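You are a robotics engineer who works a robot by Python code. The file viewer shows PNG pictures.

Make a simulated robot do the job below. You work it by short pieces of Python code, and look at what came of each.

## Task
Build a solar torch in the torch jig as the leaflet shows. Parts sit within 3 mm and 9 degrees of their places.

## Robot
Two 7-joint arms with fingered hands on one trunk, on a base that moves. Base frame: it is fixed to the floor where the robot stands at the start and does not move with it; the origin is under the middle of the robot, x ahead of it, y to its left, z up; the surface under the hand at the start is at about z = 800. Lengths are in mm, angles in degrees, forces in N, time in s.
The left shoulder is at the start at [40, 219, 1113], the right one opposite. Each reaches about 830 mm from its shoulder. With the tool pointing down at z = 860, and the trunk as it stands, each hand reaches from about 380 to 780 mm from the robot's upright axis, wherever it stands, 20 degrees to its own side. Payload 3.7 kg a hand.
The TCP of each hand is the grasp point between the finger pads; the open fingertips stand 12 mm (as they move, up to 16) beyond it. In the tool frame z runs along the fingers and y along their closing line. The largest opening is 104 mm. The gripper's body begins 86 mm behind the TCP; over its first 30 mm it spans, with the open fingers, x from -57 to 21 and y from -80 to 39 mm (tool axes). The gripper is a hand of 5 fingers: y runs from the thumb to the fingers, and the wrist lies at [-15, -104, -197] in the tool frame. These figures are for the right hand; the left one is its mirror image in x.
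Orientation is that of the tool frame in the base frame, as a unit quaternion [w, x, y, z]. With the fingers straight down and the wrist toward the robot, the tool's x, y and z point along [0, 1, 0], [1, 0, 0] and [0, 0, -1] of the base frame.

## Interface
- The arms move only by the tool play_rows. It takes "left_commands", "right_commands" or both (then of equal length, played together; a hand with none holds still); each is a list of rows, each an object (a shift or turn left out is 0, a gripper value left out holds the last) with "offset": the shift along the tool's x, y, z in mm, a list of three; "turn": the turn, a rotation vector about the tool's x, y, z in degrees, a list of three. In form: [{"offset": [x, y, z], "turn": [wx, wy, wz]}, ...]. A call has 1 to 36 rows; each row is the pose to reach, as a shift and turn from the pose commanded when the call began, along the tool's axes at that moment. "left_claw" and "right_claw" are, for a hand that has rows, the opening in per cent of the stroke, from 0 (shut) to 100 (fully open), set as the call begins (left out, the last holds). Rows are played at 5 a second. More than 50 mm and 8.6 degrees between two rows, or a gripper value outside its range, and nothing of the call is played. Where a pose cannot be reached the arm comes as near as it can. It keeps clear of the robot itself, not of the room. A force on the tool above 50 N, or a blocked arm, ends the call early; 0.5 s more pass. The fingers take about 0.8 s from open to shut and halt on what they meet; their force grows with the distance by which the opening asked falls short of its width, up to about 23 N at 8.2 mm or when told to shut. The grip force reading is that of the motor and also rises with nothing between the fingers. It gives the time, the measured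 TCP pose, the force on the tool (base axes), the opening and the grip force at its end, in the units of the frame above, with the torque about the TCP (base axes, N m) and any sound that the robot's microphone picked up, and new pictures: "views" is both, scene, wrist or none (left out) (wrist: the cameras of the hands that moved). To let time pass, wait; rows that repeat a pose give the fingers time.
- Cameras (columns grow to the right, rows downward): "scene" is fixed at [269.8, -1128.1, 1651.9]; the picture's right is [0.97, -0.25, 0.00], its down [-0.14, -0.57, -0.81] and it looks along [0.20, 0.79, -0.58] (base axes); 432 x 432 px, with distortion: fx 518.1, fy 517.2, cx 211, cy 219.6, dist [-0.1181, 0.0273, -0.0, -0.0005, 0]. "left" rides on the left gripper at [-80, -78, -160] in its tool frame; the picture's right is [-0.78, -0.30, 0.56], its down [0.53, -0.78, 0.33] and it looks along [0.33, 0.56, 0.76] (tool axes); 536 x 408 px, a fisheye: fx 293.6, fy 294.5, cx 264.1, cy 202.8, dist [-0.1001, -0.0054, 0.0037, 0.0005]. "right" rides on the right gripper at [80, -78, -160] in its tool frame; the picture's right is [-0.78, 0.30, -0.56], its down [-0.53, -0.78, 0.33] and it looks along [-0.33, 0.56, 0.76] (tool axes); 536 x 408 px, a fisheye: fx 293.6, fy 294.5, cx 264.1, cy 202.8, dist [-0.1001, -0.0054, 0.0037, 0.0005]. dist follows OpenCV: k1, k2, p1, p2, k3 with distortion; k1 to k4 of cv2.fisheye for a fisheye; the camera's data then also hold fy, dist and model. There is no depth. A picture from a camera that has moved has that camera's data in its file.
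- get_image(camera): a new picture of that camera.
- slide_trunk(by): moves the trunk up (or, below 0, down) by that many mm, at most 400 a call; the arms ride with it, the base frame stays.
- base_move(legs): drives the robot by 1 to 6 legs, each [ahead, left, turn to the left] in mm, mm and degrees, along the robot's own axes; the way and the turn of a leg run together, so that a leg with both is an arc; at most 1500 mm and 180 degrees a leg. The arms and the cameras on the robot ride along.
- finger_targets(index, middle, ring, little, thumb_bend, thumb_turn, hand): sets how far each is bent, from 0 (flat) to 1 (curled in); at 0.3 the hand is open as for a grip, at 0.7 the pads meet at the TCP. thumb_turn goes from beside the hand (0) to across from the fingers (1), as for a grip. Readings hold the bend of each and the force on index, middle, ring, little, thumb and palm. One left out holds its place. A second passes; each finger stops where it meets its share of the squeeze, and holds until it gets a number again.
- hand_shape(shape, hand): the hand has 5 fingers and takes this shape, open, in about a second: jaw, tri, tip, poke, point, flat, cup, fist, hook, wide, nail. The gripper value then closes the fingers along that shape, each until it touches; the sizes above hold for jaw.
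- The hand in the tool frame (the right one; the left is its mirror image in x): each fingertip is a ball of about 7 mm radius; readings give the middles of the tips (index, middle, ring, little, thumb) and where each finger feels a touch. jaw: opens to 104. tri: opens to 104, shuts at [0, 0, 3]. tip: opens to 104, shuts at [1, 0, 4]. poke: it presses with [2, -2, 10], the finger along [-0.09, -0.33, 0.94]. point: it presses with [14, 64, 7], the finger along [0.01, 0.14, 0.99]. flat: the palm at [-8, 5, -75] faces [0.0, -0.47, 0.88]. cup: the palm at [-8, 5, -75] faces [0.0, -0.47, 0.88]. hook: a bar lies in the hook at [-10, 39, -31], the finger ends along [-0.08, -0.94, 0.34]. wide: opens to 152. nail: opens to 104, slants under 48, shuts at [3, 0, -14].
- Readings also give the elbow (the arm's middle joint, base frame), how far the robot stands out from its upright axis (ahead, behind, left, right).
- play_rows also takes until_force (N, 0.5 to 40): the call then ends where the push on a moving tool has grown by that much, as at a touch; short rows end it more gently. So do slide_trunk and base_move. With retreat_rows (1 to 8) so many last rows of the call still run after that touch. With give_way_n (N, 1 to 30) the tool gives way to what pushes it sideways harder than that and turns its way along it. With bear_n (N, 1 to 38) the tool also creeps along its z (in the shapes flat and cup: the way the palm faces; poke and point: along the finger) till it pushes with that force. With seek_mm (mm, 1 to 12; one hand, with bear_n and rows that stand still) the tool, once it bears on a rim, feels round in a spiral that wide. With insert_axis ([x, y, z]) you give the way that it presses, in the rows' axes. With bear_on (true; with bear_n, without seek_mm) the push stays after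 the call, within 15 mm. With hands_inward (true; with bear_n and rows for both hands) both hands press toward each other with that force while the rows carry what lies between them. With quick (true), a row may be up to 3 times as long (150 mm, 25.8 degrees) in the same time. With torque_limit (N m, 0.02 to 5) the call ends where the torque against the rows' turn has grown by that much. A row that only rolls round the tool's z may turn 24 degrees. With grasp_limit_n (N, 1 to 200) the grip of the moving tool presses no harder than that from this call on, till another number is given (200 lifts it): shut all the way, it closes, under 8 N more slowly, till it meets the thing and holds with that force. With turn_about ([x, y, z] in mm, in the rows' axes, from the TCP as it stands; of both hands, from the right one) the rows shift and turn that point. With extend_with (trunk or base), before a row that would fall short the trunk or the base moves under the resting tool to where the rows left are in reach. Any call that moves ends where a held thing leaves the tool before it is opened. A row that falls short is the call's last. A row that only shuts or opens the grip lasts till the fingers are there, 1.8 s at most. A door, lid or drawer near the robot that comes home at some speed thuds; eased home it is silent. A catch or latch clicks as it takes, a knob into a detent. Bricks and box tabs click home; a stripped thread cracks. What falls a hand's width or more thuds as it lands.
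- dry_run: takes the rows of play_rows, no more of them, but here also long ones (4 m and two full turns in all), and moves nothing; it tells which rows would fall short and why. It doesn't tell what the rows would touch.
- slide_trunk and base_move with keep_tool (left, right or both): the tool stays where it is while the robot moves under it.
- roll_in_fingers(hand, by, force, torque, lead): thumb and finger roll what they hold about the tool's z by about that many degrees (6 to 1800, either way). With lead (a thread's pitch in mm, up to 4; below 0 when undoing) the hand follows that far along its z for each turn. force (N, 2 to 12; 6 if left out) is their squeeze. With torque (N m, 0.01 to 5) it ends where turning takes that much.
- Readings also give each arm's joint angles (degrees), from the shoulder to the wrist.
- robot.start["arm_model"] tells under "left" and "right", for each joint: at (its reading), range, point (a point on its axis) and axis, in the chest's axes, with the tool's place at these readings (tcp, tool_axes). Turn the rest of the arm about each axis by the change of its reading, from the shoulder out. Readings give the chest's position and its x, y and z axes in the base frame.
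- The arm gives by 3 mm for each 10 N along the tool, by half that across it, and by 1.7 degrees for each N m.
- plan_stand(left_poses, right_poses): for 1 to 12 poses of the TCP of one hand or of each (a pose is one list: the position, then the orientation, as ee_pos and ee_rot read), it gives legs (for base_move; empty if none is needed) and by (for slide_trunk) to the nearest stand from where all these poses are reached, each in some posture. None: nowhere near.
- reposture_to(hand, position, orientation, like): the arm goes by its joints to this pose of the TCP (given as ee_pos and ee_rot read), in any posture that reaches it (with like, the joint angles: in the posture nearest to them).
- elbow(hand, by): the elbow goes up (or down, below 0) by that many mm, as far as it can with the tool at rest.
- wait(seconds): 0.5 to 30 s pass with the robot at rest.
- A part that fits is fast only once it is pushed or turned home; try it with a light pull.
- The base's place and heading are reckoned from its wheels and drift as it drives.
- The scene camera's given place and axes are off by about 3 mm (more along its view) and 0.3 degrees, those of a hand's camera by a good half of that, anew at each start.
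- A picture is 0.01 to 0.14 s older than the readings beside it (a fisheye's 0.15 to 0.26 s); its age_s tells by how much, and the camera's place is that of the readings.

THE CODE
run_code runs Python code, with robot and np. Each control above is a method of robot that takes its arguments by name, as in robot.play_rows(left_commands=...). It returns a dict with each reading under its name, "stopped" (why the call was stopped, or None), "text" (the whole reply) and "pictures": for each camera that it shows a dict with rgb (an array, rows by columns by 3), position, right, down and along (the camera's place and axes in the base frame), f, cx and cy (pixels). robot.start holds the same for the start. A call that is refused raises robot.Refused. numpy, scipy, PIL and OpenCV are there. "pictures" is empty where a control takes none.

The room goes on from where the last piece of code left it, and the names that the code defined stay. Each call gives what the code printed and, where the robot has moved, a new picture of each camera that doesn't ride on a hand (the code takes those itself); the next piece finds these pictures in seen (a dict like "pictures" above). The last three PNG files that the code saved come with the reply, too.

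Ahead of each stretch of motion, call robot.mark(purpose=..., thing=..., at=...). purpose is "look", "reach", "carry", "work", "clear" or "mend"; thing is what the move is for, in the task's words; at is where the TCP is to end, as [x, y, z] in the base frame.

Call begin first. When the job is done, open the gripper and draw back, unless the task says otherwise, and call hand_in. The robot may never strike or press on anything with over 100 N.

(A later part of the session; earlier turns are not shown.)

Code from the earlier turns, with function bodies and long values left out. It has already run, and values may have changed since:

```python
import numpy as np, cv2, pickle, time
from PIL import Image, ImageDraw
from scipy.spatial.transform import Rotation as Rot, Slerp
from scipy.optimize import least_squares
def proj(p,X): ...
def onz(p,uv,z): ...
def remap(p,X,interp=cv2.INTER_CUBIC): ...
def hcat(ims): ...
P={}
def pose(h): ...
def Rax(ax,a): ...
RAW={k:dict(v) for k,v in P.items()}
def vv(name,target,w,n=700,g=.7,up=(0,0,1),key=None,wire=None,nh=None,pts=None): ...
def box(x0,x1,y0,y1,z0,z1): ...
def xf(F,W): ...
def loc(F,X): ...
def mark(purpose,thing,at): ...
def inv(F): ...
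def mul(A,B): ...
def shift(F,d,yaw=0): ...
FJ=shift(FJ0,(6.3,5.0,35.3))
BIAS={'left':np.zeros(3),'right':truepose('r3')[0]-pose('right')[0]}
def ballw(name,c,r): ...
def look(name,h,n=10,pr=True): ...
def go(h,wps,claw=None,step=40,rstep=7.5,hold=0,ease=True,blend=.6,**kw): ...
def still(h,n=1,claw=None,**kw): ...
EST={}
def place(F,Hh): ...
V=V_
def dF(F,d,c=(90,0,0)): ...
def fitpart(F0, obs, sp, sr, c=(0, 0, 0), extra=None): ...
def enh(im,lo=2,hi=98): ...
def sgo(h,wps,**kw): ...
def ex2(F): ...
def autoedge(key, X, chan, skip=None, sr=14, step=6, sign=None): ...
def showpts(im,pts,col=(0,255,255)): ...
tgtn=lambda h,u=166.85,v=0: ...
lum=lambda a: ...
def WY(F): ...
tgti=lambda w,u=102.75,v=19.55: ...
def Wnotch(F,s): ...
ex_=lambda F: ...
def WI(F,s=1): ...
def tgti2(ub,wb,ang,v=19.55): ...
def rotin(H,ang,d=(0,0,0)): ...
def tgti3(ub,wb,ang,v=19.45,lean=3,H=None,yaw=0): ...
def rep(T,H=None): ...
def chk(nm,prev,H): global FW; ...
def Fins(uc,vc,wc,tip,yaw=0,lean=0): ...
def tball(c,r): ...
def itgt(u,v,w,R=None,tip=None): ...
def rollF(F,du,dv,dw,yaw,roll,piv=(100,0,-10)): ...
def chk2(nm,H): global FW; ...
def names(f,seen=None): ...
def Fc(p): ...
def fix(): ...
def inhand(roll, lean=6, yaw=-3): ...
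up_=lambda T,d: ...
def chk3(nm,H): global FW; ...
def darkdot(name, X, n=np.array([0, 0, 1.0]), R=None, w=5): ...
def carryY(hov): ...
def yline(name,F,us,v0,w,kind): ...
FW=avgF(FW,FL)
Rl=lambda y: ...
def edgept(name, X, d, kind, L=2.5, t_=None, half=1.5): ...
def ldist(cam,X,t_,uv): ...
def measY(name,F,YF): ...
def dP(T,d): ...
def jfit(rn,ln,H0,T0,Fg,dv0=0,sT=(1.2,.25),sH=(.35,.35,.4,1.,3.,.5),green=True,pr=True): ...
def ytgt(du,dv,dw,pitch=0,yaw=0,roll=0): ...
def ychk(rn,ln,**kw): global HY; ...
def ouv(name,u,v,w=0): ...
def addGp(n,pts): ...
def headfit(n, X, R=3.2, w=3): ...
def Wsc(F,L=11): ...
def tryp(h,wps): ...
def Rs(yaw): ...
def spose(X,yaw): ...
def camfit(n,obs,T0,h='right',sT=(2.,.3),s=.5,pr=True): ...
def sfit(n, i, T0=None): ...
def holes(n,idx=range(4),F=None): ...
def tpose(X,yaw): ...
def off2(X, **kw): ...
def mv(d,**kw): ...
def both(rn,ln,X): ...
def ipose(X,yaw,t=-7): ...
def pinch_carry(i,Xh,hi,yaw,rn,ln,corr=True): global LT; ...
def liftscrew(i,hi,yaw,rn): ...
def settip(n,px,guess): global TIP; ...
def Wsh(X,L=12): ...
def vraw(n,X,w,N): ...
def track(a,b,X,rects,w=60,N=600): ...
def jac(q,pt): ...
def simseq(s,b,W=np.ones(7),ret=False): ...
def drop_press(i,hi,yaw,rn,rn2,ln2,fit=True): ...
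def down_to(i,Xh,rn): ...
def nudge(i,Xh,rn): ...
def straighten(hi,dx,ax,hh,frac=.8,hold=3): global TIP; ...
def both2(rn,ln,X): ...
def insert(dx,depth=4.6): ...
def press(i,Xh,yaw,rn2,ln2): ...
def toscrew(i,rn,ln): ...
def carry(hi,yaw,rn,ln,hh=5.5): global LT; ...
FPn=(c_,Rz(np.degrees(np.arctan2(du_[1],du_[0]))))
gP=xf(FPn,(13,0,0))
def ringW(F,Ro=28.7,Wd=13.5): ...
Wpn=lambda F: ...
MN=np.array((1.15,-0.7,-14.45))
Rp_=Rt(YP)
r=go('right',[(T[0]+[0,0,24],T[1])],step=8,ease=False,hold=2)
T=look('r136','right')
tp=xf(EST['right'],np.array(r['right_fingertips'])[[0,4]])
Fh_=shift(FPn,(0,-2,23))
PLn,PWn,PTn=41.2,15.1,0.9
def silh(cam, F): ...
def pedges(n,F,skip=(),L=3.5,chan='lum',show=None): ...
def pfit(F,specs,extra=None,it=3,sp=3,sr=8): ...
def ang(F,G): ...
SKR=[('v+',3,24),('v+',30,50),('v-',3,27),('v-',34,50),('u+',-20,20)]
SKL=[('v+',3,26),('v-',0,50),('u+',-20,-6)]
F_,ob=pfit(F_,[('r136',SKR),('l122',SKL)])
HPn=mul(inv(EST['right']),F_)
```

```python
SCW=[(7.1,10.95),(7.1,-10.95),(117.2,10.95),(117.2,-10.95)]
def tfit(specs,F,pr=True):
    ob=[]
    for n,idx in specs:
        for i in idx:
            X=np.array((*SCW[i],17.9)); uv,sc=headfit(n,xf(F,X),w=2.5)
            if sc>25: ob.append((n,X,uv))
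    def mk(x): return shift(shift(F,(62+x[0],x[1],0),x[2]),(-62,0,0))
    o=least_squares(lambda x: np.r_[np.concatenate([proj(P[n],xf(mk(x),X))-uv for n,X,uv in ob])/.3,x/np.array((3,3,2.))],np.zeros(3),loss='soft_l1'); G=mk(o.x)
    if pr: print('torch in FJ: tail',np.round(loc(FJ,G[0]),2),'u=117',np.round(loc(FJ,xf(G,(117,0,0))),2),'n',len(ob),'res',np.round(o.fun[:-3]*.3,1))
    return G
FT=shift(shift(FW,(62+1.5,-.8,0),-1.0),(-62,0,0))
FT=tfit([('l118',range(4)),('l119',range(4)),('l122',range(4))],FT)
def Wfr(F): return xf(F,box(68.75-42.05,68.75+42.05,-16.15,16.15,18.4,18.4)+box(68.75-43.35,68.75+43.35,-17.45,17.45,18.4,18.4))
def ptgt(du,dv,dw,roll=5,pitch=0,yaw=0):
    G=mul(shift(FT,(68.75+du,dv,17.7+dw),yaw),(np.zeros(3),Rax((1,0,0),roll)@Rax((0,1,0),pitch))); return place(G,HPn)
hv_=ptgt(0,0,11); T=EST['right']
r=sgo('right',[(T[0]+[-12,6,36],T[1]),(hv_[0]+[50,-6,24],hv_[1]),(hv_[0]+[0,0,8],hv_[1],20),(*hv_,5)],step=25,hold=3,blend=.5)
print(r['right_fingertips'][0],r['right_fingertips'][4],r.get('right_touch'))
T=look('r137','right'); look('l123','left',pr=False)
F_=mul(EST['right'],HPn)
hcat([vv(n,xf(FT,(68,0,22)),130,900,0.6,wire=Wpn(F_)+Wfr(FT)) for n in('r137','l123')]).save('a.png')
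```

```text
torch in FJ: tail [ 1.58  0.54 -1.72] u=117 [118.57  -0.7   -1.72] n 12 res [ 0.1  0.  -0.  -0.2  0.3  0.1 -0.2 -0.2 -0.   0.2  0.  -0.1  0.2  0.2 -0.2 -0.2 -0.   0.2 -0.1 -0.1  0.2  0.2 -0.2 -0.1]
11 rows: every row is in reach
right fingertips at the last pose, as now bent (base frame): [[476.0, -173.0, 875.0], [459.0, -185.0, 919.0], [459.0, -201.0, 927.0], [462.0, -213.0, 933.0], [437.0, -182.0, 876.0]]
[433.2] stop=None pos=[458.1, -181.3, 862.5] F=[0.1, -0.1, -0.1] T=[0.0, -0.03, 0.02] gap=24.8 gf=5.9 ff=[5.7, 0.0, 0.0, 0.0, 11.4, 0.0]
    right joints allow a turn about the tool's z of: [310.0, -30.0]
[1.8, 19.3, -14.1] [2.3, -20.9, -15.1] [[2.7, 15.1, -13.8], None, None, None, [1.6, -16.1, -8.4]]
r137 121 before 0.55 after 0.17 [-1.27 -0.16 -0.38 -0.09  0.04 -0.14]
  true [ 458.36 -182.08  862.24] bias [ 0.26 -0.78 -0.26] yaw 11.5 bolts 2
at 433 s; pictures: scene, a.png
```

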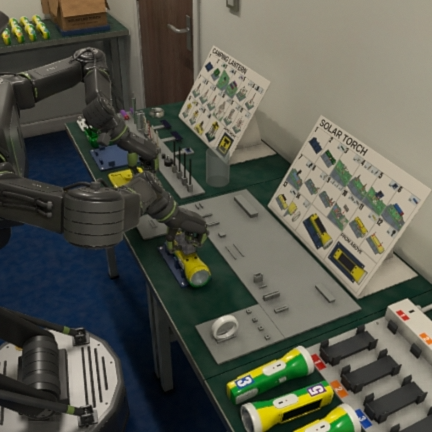

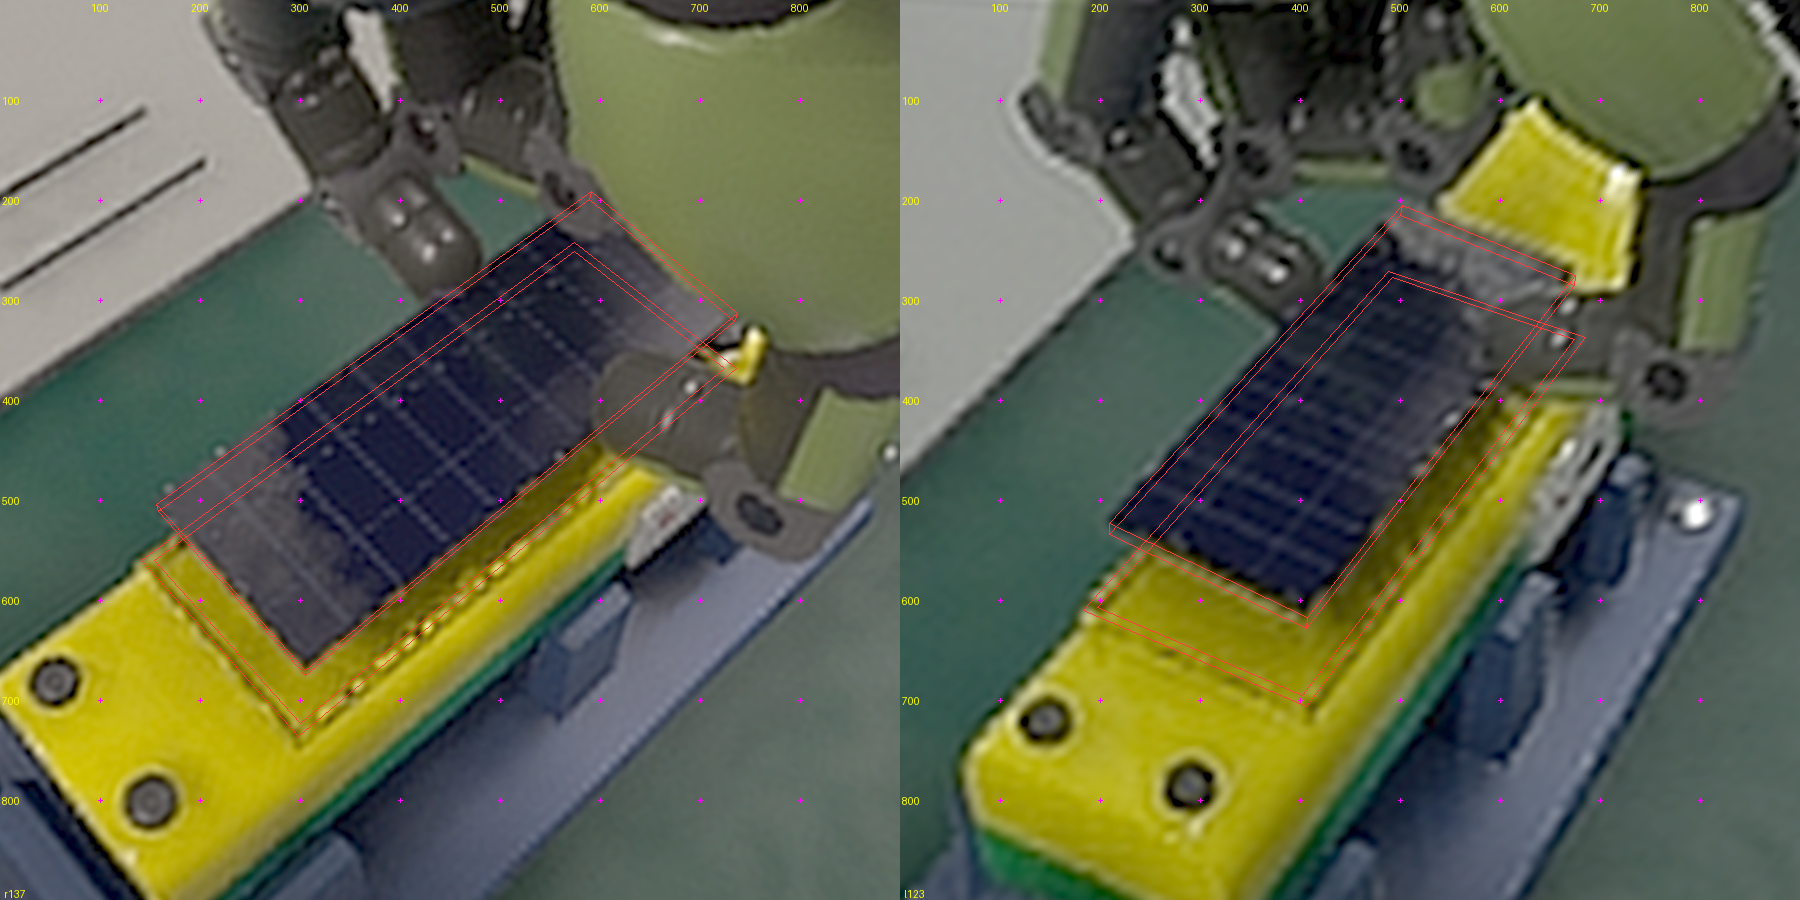

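```python
def pedges(n,F,skip=(),L=3.5):
    cam=P[n]; ob=[]
    for kind,s,z in silh(cam,F):
        for t in (np.arange(-38,39,4.) if kind=='v' else np.arange(-12,13,3.)):
            X=np.array((t,s*PWn,z)) if kind=='v' else np.array((s*PLn,t,z)); tt=np.array((1.,0,0)) if kind=='v' else np.array((0,1.,0)); d=np.array((0,s,0.)) if kind=='v' else np.array((s,0,0.))
            if any(k==kind+('+' if s>0 else '-') and a<=t<=b for k,a,b in skip): continue
            x=np.linspace(-L,L,71); G=xf(F,X+np.linspace(-1.5,1.5,7)[:,None,None]*tt+x[None,:,None]*d)
            a=remap(cam,G,cv2.INTER_LANCZOS4).astype(float).mean(0); g_=a[:,1]
            dd=np.gradient(cv2.GaussianBlur(g_[None],(0,0),2)[0]); k=dd.argmax()
            if k<4 or k>66 or g_[min(70,k+12)]-g_[max(0,k-12)]<11: continue
            w_=np.clip(dd-dd.max()*.5,0,None)*(np.abs(np.arange(71)-k)<12); xe=(w_*x).sum()/w_.sum()
            ob.append((n,X,tt,proj(cam,xf(F,X+xe*d))))
    return ob
SKR=[('v+',3,24),('v+',30,50),('v+',-45,-15),('v-',0,50),('u+',-20,20)]; SKL=[('v+',3,26),('v-',0,50),('u+',12,20)]
def pchk(rn,ln):
    global FT,HPn
    FT=tfit([(rn,[0,1]),(ln,[0,1]),('l122',[2,3])],FT)
    F0=mul(EST['right'],HPn); T=EST['right']
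    ex=lambda G: np.r_[(loc(T,xf(G,np.array([(15,15.1,0),(15,-15.1,0.)])))-xf(HPn,np.array([(15,15.1,0),(15,-15.1,0.)]))).ravel()/.5]
    F_,ob=pfit(F0,[(rn,SKR),(ln,SKL)],extra=ex)
    HPn=mul(inv(T),F_)
    G=shift(FT,(68.75,0,17.7)); print('panel centre off',np.round(loc(G,F_[0]),2),'roll,pitch,yaw',ang(F_,G),'in hand',HPn[0])
    print(' corners',np.round(loc(G,xf(F_,np.array([(-41.2,15.1,0),(-41.2,-15.1,0),(41.2,15.1,0),(41.2,-15.1,0.)]))),1).tolist())
    hcat([vv(n,xf(FT,(68,0,22)),110,900,0.6,wire=Wpn(F_)+Wfr(FT)) for n in(rn,ln)]).save('a.png'); return F_
F_=pchk('r137','l123')
```

```text
torch in FJ: tail [ 1.03  0.49 -1.72] u=117 [118.02  -0.7   -1.72] n 6 res [ 0.1  0.   0.3  0.2 -0.   0.6 -0.3  0.5  0.1  0.4 -0.3  0.1]
n [('r137', 24), ('l123', 40)] rms 1.48 sd [0.12 0.14 0.2  0.58 0.22 0.2 ]
panel centre off [ 2.48 -0.02 14.12] roll,pitch,yaw [4.   0.28 0.29] in hand [ 17.41  -1.51 -13.24]
 corners [[-38.8, 14.8, 15.4], [-38.6, -15.3, 13.3], [43.6, 15.3, 15.0], [43.8, -14.9, 12.9]]
at 433 s; pictures: a.png
```

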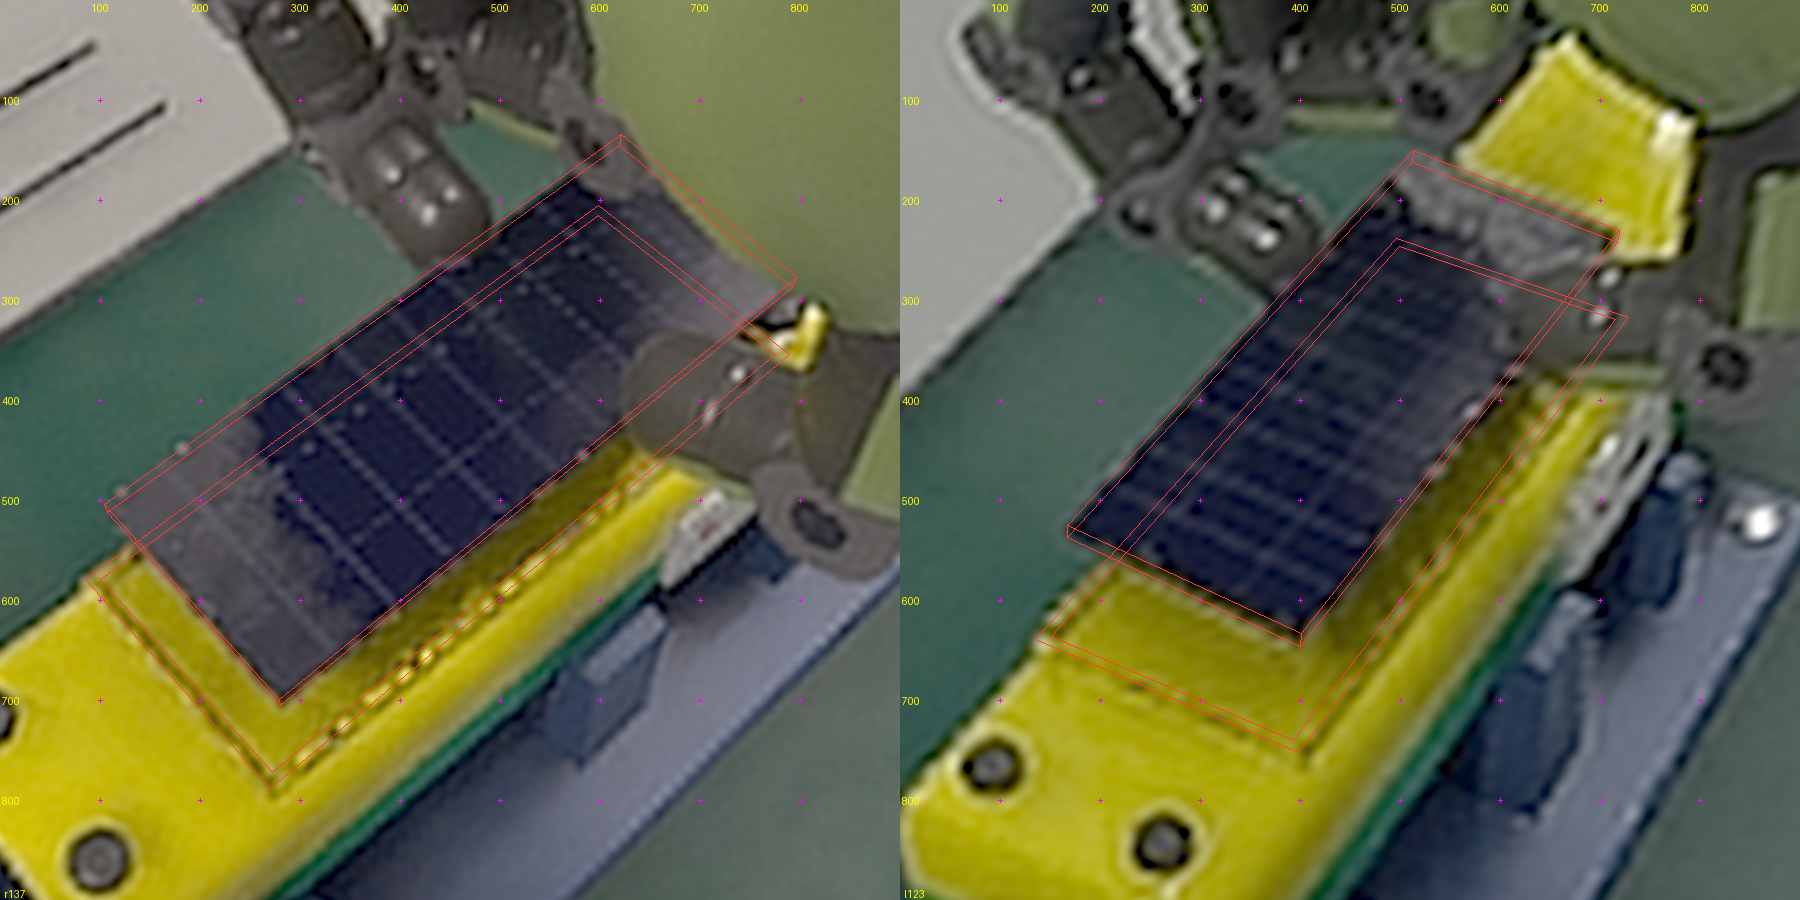

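```python
PIN0=np.array([[2.06,13.09,-12.53],[3.09,-16.87,-8.83]])
def pchk(rn,ln,H0=None,refit=True):
    global FT,HPn
    # anchor each camera on the tail screws
    for n in (rn,ln):
        d=[]
        for i in (0,1):
            X=xf(FT,(*SCW[i],17.9)); uv,sc=headfit(n,X,w=2.5); d.append(onz(P[n],uv,X[2])-X)
        d=np.mean(d,0); print(n,'screws off',np.round(FT[1].T@d,2)); P[n]=dict(P[n]); P[n]['position']=P[n]['position']-d
        if n==rn: EST['right']=(EST['right'][0]-d,EST['right'][1]); BIAS['right']=EST['right'][0]-pose('right')[0]
    T=EST['right']; F=mul(T,H0 or HPn)
    for k in range(3):
        ob=sum([pedges(n,F,sk,3. if k==0 else 2.) for n,sk in [(rn,SKR),(ln,SKL)]],[])
        sg=[]
        for n,X,tt,uv in ob:
            d=np.array((0,np.sign(X[1]),0.)) if tt[0] else np.array((np.sign(X[0]),0,0.)); s_=np.sign(ldist(P[n],xf(F,X),F[1]@tt,proj(P[n],xf(F,X+d))))
            sg.append((s_,(0 if n==rn else 1)+(2 if (tt[0] and X[1]>0) else 0)))
        def f(x):
            G=dF(F,x[:6],(14,0,0)); r_=[(ldist(P[n],xf(G,X),G[1]@tt,uv)-s_*x[6+j])/.3 for (n,X,tt,uv),(s_,j) in zip(ob,sg)]
            e=(loc(T,xf(G,np.array([(15,15.1,0),(15,-15.1,0.)])))-PIN0)/np.array((.6,.5,.25))
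            return np.r_[r_,e.ravel(),x[6:]/.25]
        o=least_squares(f,np.zeros(10)); F=dF(F,o.x[:6],(14,0,0))
    print('rms %.2f'%np.sqrt(np.mean(o.fun**2)),'bias px',np.round(o.x[6:],2),'sd',np.round(np.sqrt(np.diag(np.linalg.inv(o.jac.T@o.jac)))[:6],2))
    HPn=mul(inv(T),F); F_=F
    G=shift(FT,(68.75,0,17.7)); print('panel centre off',np.round(loc(G,F_[0]),2),'roll,pitch,yaw',ang(F_,G),'pinch',np.round(xf(HPn,np.array([(15,15.1,0),(15,-15.1,0.)])),1).tolist())
    print(' corners',np.round(loc(G,xf(F_,np.array([(-41.2,15.1,0),(-41.2,-15.1,0),(41.2,15.1,0),(41.2,-15.1,0.)]))),1).tolist())
    hcat([vv(n,xf(FT,(68,0,22)),110,900,0.6,wire=Wpn(F_)+Wfr(FT)) for n in(rn,ln)]).save('a.png'); return F_
FT=tfit([('l118',range(4)),('l119',range(4)),('l122',range(4))],FT)
F_=pchk('r137','l123')
```

```text
torch in FJ: tail [ 1.56  0.55 -1.72] u=117 [118.55  -0.75  -1.72] n 12 res [-0.   0.1 -0.  -0.1  0.3  0.1 -0.1 -0.3 -0.   0.2 -0.  -0.1  0.2  0.2 -0.1 -0.2 -0.   0.2 -0.  -0.1  0.2  0.3 -0.2 -0.2]
r137 screws off [-0.7  -0.08  0.  ]
l123 screws off [0.19 0.15 0.  ]
rms 1.37 bias px [ 0.23  0.02 -0.16  0.02] sd [0.12 0.14 0.14 0.48 0.35 0.19]
panel centre off [ 2.93  0.75 12.9 ] roll,pitch,yaw [4.29 0.08 0.43] pinch [[1.7, 13.9, -12.7], [2.7, -16.1, -9.4]]
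 corners [[-38.4, 15.5, 14.1], [-38.2, -14.6, 11.8], [44.0, 16.1, 14.0], [44.2, -14.0, 11.7]]
at 433 s; pictures: a.png
```

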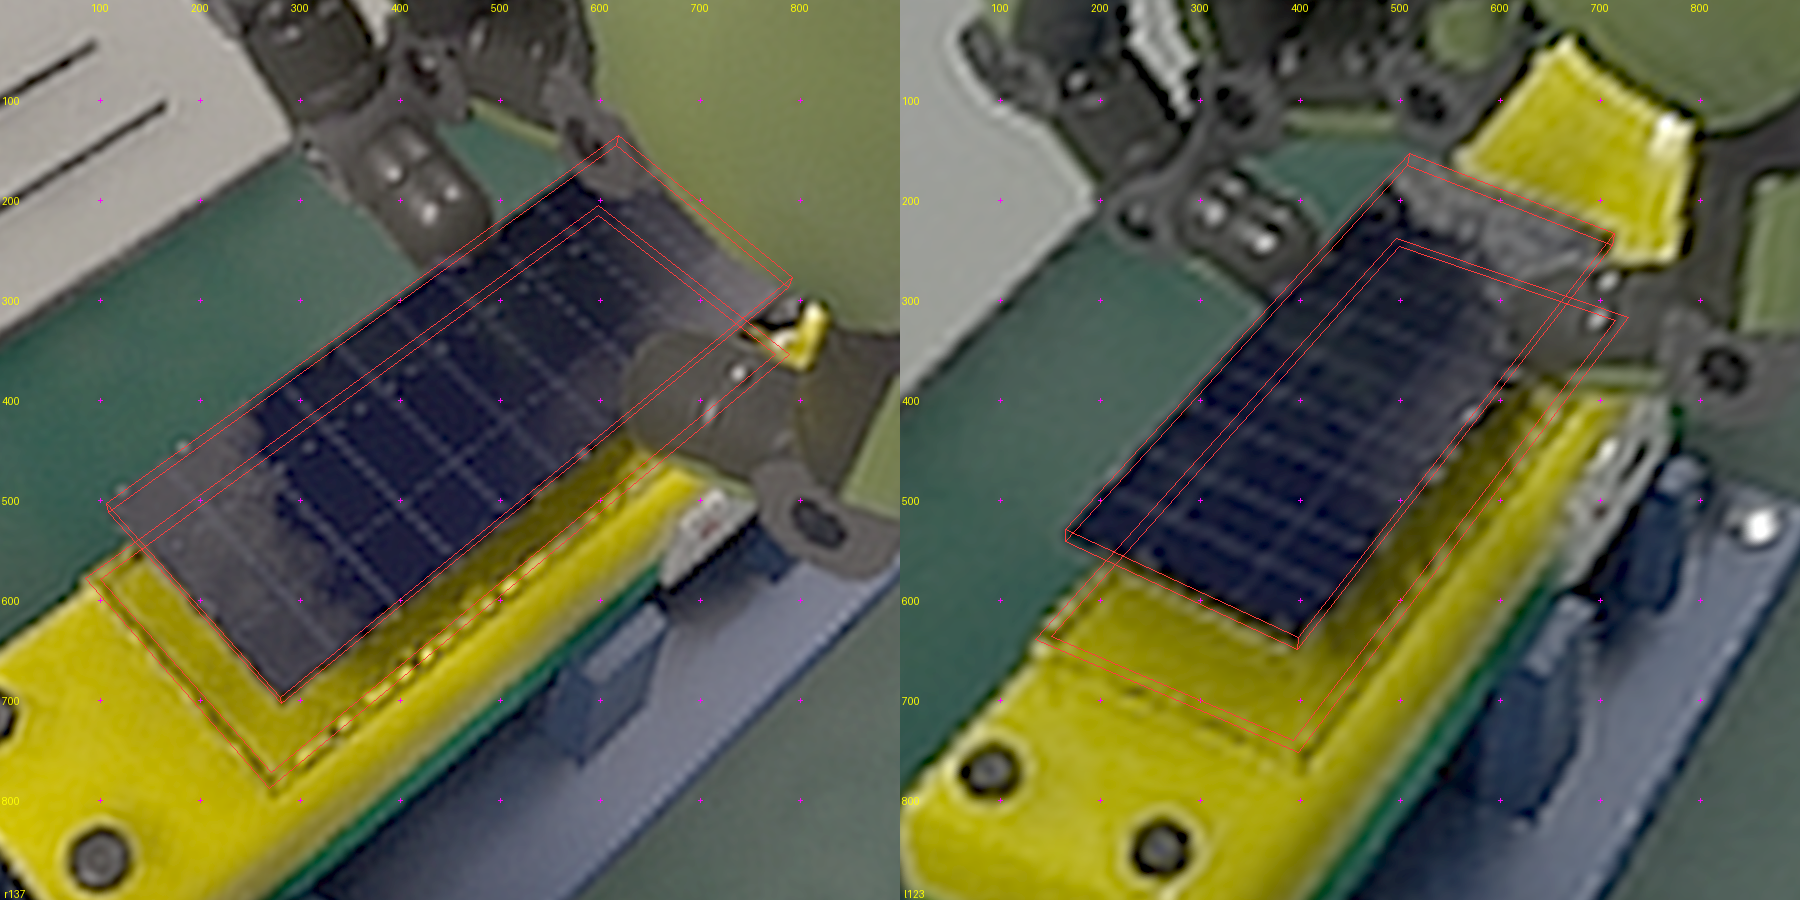

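```python
r=sgo('right',[ptgt(0,0.2,7.8,roll=6.8)],step=4,hold=3)
print(r['right_fingertips'][0],r['right_fingertips'][4],r.get('right_touch'))
T=look('r138','right'); look('l124','left',pr=False)
F_=pchk('r138','l124')
```

```text
3 rows: every row is in reach
right fingertips at the last pose, as now bent (base frame): [[476.0, -171.0, 870.0], [456.0, -183.0, 914.0], [457.0, -199.0, 922.0], [458.0, -210.0, 928.0], [437.0, -178.0, 871.0]]
[434.7] stop=None pos=[457.1, -177.4, 857.7] F=[-0.6, 0.8, -0.5] T=[0.0, 0.02, 0.0] gap=24.8 gf=4.6 ff=[5.7, 0.0, 0.1, 0.0, 11.6, 0.0]
    right joints allow a turn about the tool's z of: [310.0, -30.0]
[1.8, 19.3, -14.1] [2.3, -20.9, -15.1] [[2.6, 14.6, -12.6], None, None, None, [1.8, -15.2, -9.8]]
r138 124 before 0.17 after 0.12 [-0.3   0.04  0.22 -0.01  0.02  0.  ]
  true [ 457.96 -178.19  857.23] bias [ 0.86 -0.79 -0.47] yaw 11.0 bolts 2
r138 screws off [-0.59 -0.13  0.  ]
l124 screws off [ 0.01 -0.14  0.  ]
rms 2.29 bias px [ 0.35  0.37 -0.19 -0.12] sd [0.12 0.14 0.14 0.48 0.33 0.18]
panel centre off [-1.81  0.86  8.15] roll,pitch,yaw [5.97 1.02 0.17] pinch [[2.5, 14.1, -12.6], [3.3, -15.9, -9.7]]
 corners [[-43.0, 15.7, 10.4], [-43.0, -14.3, 7.3], [39.3, 16.0, 9.0], [39.4, -14.0, 5.9]]
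at 435 s; pictures: scene, a.png
```

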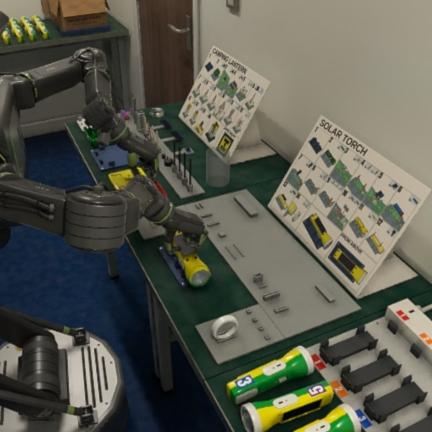

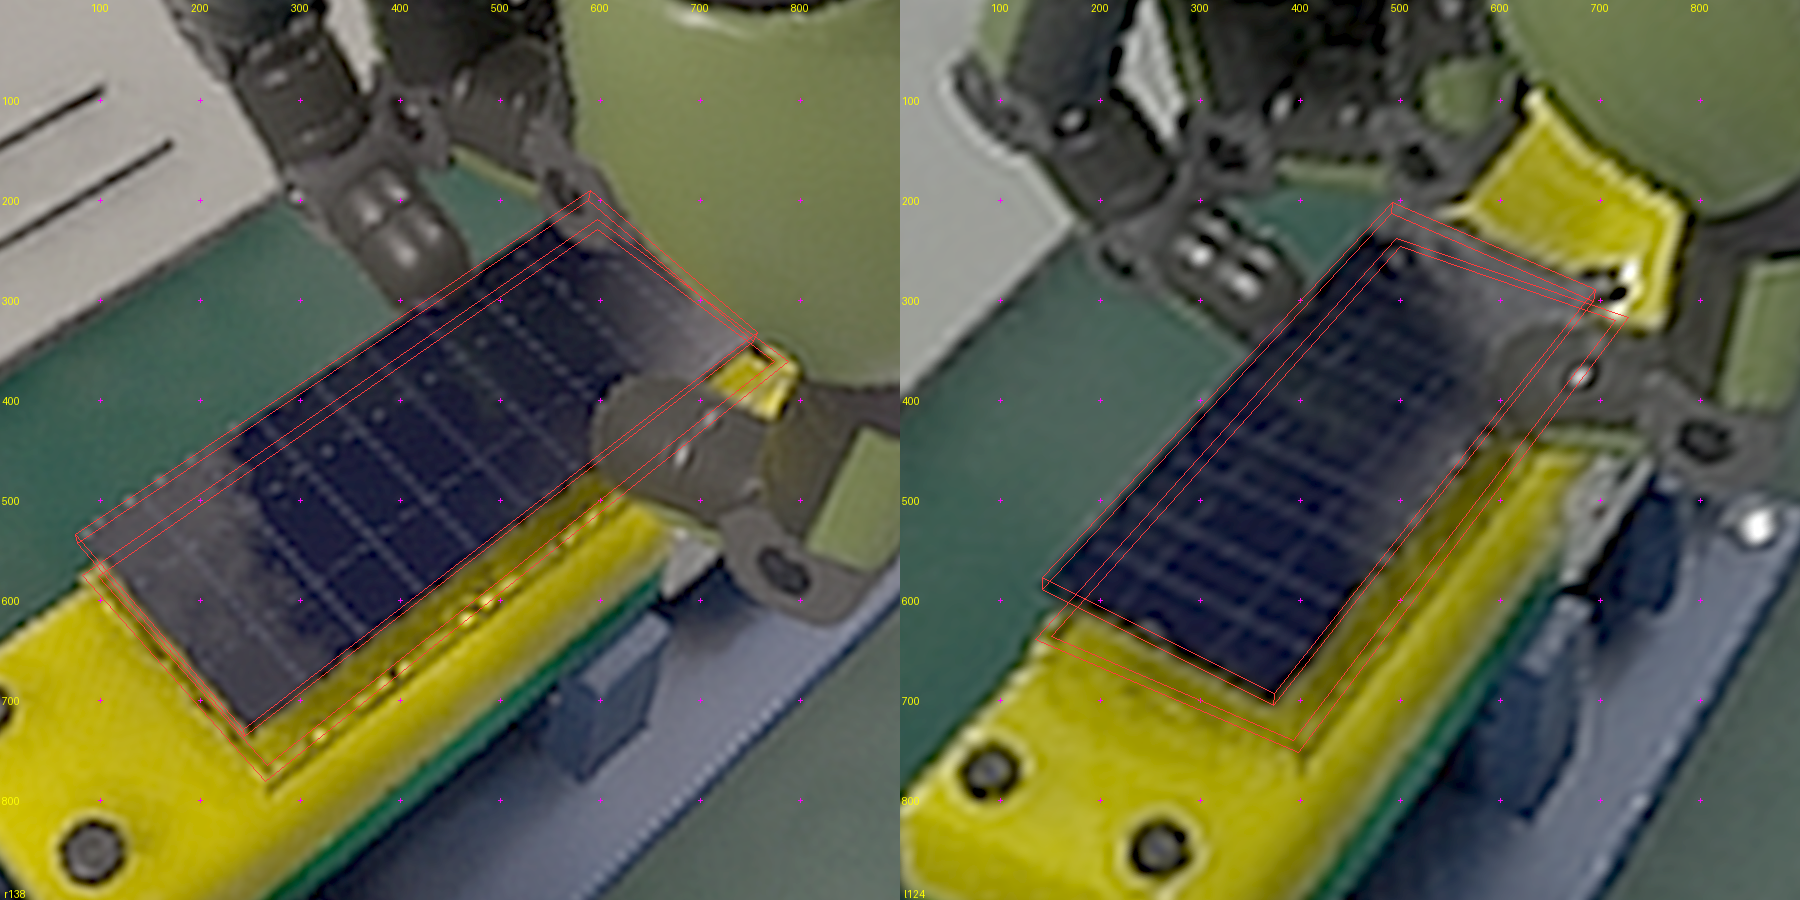

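```python
PIN0=np.array([[2.2,14.0,-12.55],[3.1,-16.0,-9.2]])
r=sgo('right',[ptgt(-0.1,0.25,5.7,roll=6.5,pitch=0.3)],step=2,hold=4,until_force=2.5)
print(r['right_fingertips'][0],r['right_fingertips'][4],r.get('right_touch'))
T=look('r139','right'); look('l125','left',pr=False)
F_=pchk('r139','l125')
hcat([enh(vv(n,xf(FT,(30,-8,19)),45,800,0.7,key='z'+n,wire=Wpn(F_)+Wfr(FT)),1,99) for n in('r139','l125')]).save('b.png')
```

```text
3 rows: every row is in reach
right fingertips at the last pose, as now bent (base frame): [[475.0, -173.0, 868.0], [455.0, -184.0, 912.0], [456.0, -200.0, 920.0], [457.0, -211.0, 926.0], [436.0, -180.0, 869.0]]
[436.3] stop=None pos=[456.9, -178.4, 854.3] F=[0.0, -0.2, -0.2] T=[0.01, -0.05, 0.0] gap=24.9 gf=4.9 ff=[6.2, 0.0, 0.0, 0.1, 11.6, 0.0]
    right joints allow a turn about the tool's z of: [310.0, -40.0]
[1.8, 19.3, -14.1] [2.3, -20.9, -15.1] [[2.4, 14.6, -12.9], None, None, None, [2.0, -15.5, -9.2]]
r139 123 before 0.24 after 0.17 [-0.77  0.2   0.83 -0.07  0.02 -0.03]
  true [ 457.73 -180.64  854.22] bias [ 0.83 -2.24 -0.08] yaw 10.9 bolts 2
r139 screws off [-0.71 -0.12  0.  ]
l125 screws off [ 0.08 -0.09  0.  ]
rms 1.73 bias px [ 1.66 -0.4   0.9   0.79] sd [0.11 0.13 0.15 0.53 0.38 0.18]
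panel centre off [ 2.65 -0.36  3.8 ] roll,pitch,yaw [ 8.65 -3.18 -1.  ] pinch [[0.2, 13.1, -12.8], [1.6, -16.8, -8.8]]
 corners [[-38.3, 15.5, 3.9], [-38.7, -14.4, -0.7], [44.0, 13.7, 8.3], [43.6, -16.2, 3.7]]
at 436 s; pictures: scene, a.png, b.png
```

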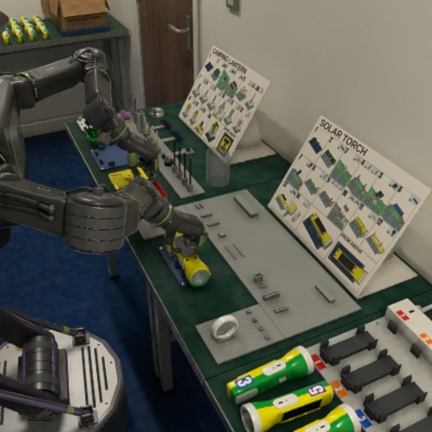

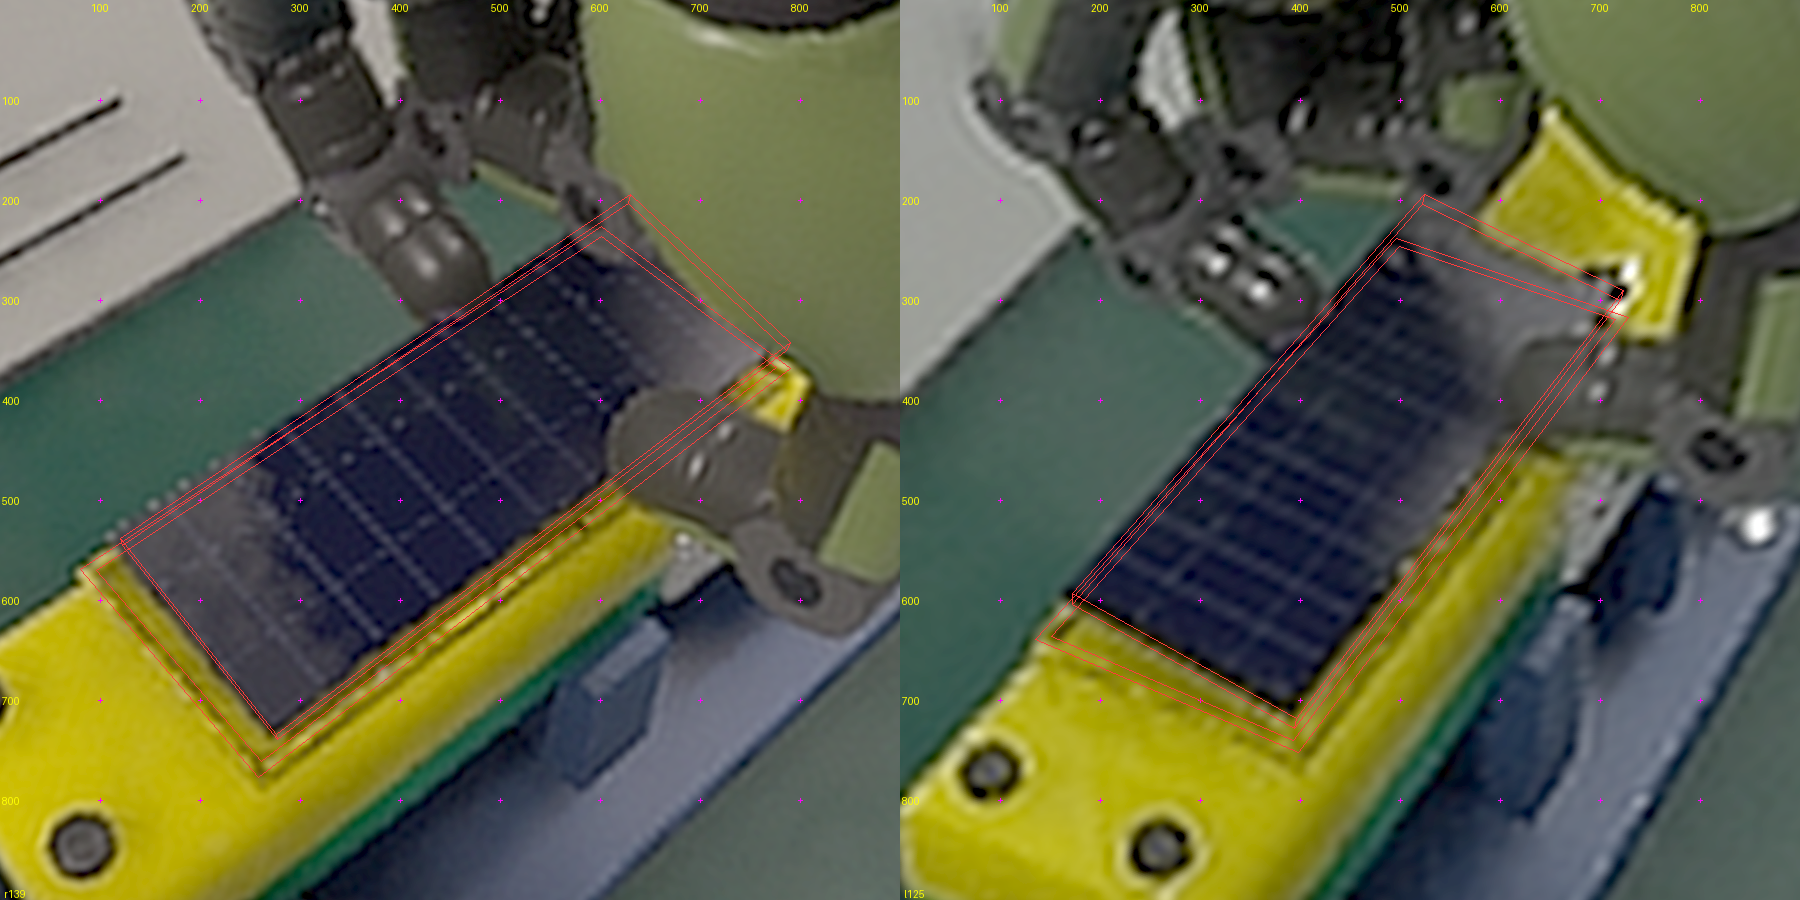

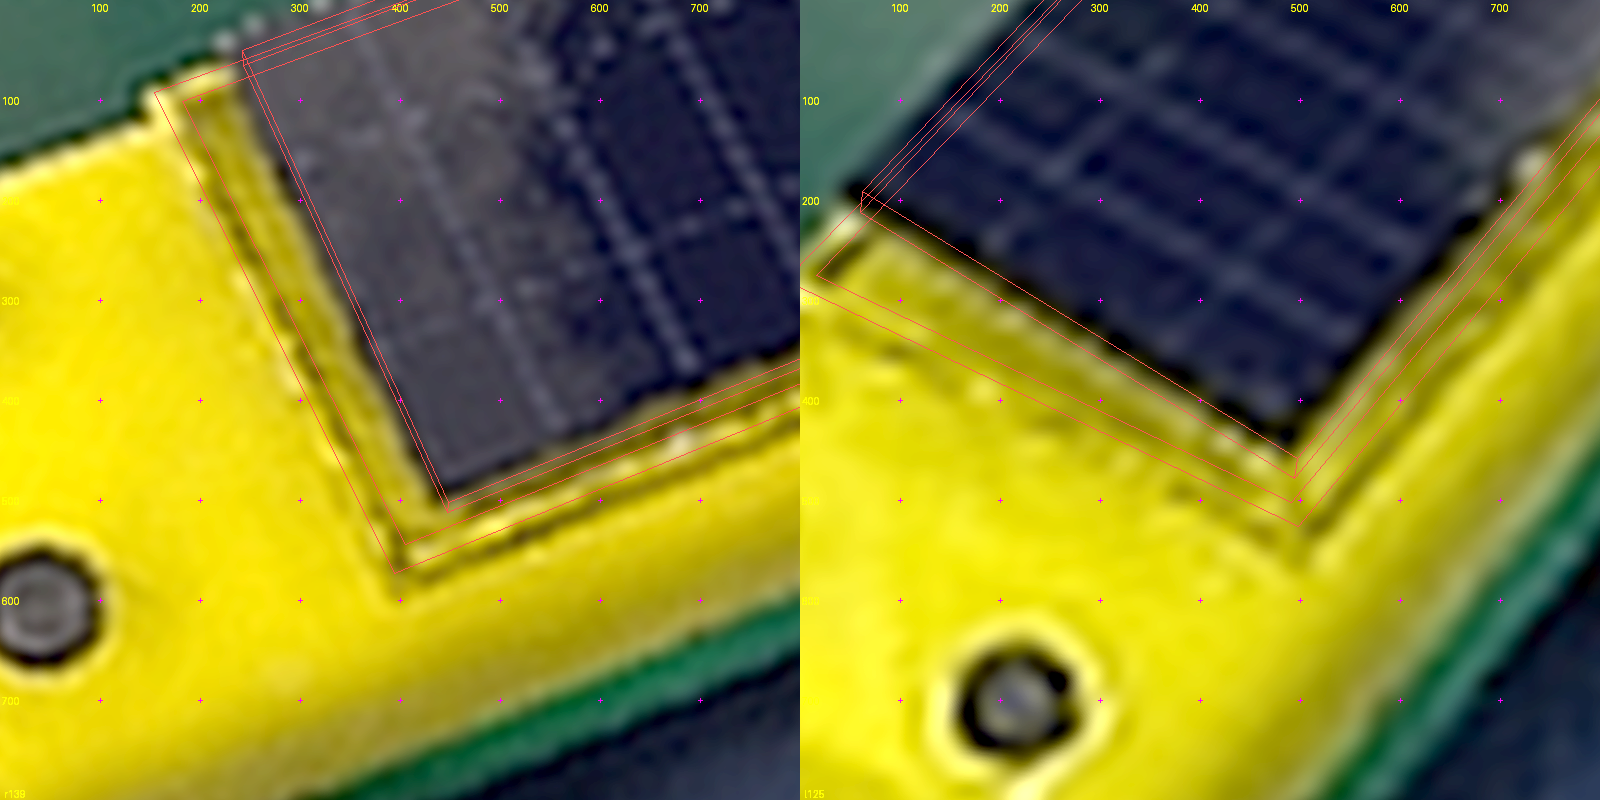

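```python
import inspect
HPn_bad=HPn
look('r140','right'); look('l126','left')
for n in ('r140','l126'):
    d=[]
    for i in (0,1):
        X=xf(FT,(*SCW[i],17.9)); uv,sc=headfit(n,X,w=2.5); d.append(onz(P[n],uv,X[2])-X)
    print(n,np.round(np.array(d)@FT[1],2))
    d=np.mean(d,0); P[n]=dict(P[n]); P[n]['position']=P[n]['position']-d
a=vv('r140',xf(FT,(68,0,20)),115,1000,0.6)
b=vv('l126',xf(FT,(68,0,20)),115,1000,0.6)
a.save('a.png'); b.save('b.png')
Image.fromarray(RAW['r140']['rgb']).resize((1072,816),Image.LANCZOS).save('c.png')
print(EST['right'],pose('right'))
```

```text
r140 121 before 0.23 after 0.16 [-0.41  0.22  0.53 -0.07  0.02 -0.  ]
  true [ 457.74 -180.67  854.16] bias [ 0.84 -2.27 -0.14] yaw 10.9 bolts 2
l126 44 before 0.34 after 0.17 [-0.15  0.23 -0.05 -0.05  0.02 -0.07]
  true [398.84  84.52 913.5 ] bias [ 0.44 -0.98 -0.2 ] yaw -10.0 bolts 3
r140 [[-0.65 -0.22  0.  ]
 [-0.78 -0.16  0.  ]]
l126 [[ 0.21  0.02  0.  ]
 [-0.06 -0.2   0.  ]]
(array([ 457.74, -180.67,  854.16]), array([[-0.19,  0.98,  0.03],
       [ 0.98,  0.19, -0.07],
       [-0.08,  0.01, -1.  ]])) (array([ 456.9, -178.4,  854.3]), array([[-0.19,  0.98,  0.03],
       [ 0.98,  0.19, -0.07],
       [-0.08,  0.01, -1.  ]]))
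at 436 s; pictures: a.png, b.png, c.png
```

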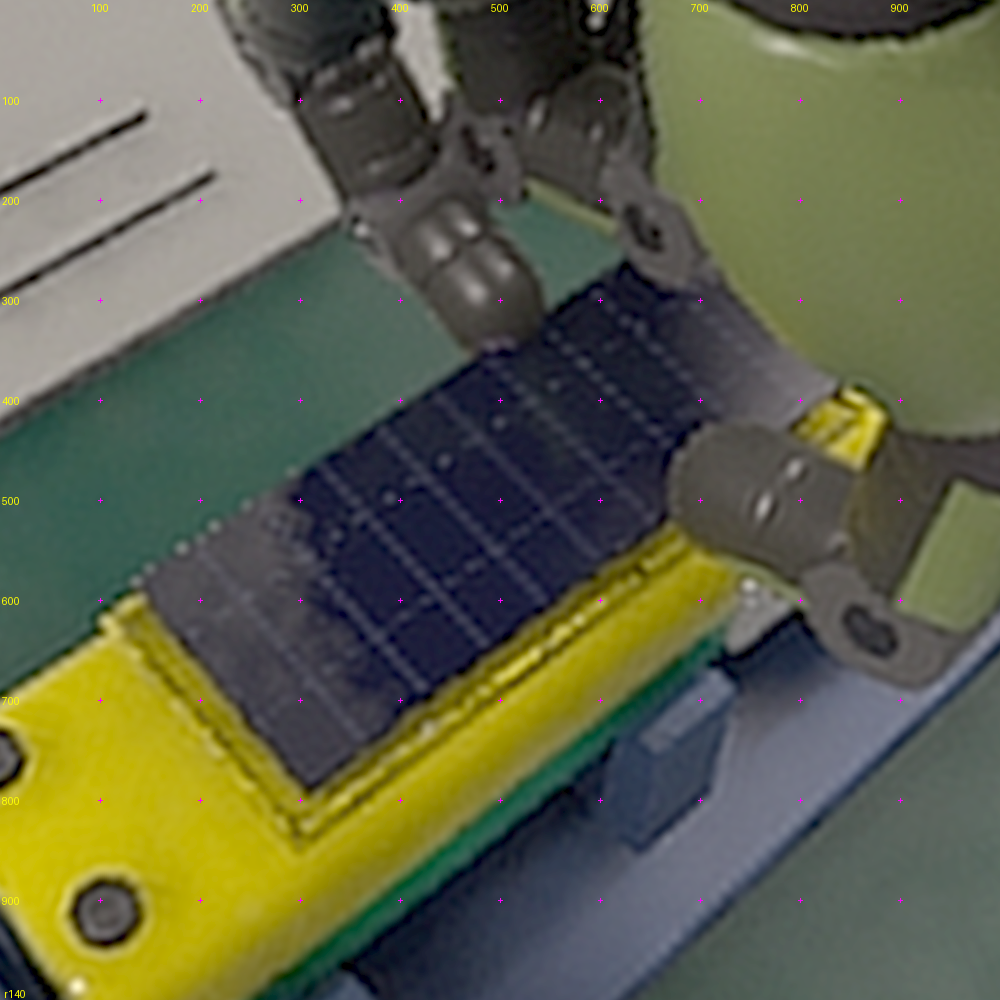

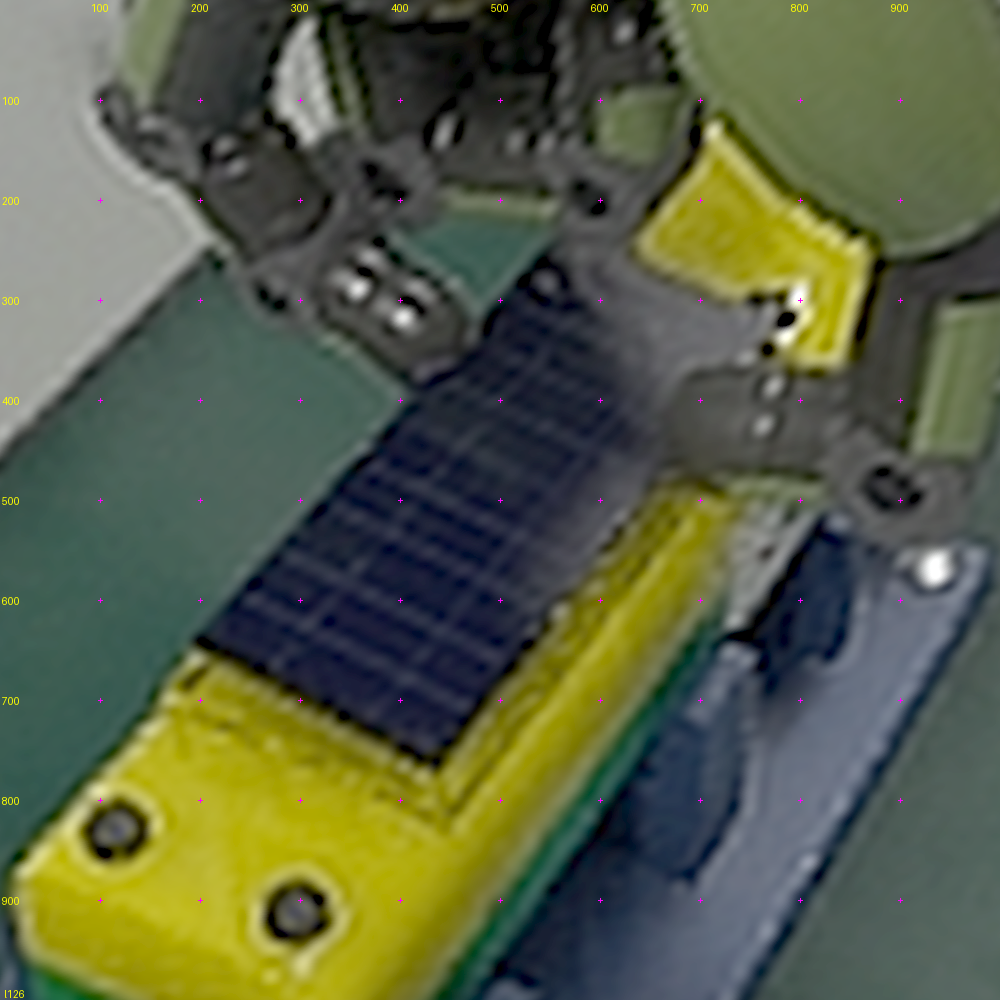

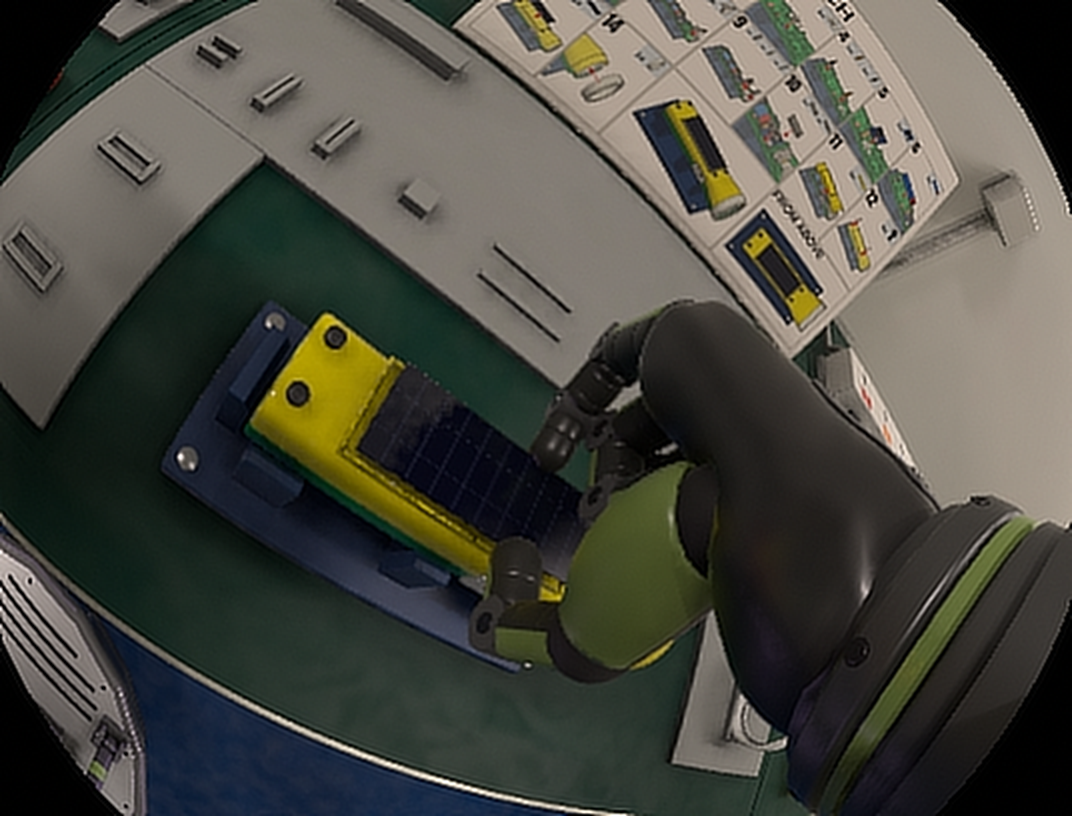

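```python
Xc=xf(FT,(26.5,-16,19))
a=vv('r140',Xc,30,700,0.6,key='A')
b=vv('l126',Xc,30,700,0.6,key='B')
hcat([a,b]).save('a.png')
Xd=xf(FT,(26.5,16,21))
a=vv('r140',Xd,30,700,0.6,key='C')
b=vv('l126',Xd,30,700,0.6,key='D')
hcat([a,b]).save('b.png')
for k in 'AB': print(k, FT[1].T@(V[k]['position']-Xc))
```

```text
A [-29.17 -64.38 144.96]
B [-160.21  -97.3   212.23]
at 436 s; pictures: a.png, b.png
```

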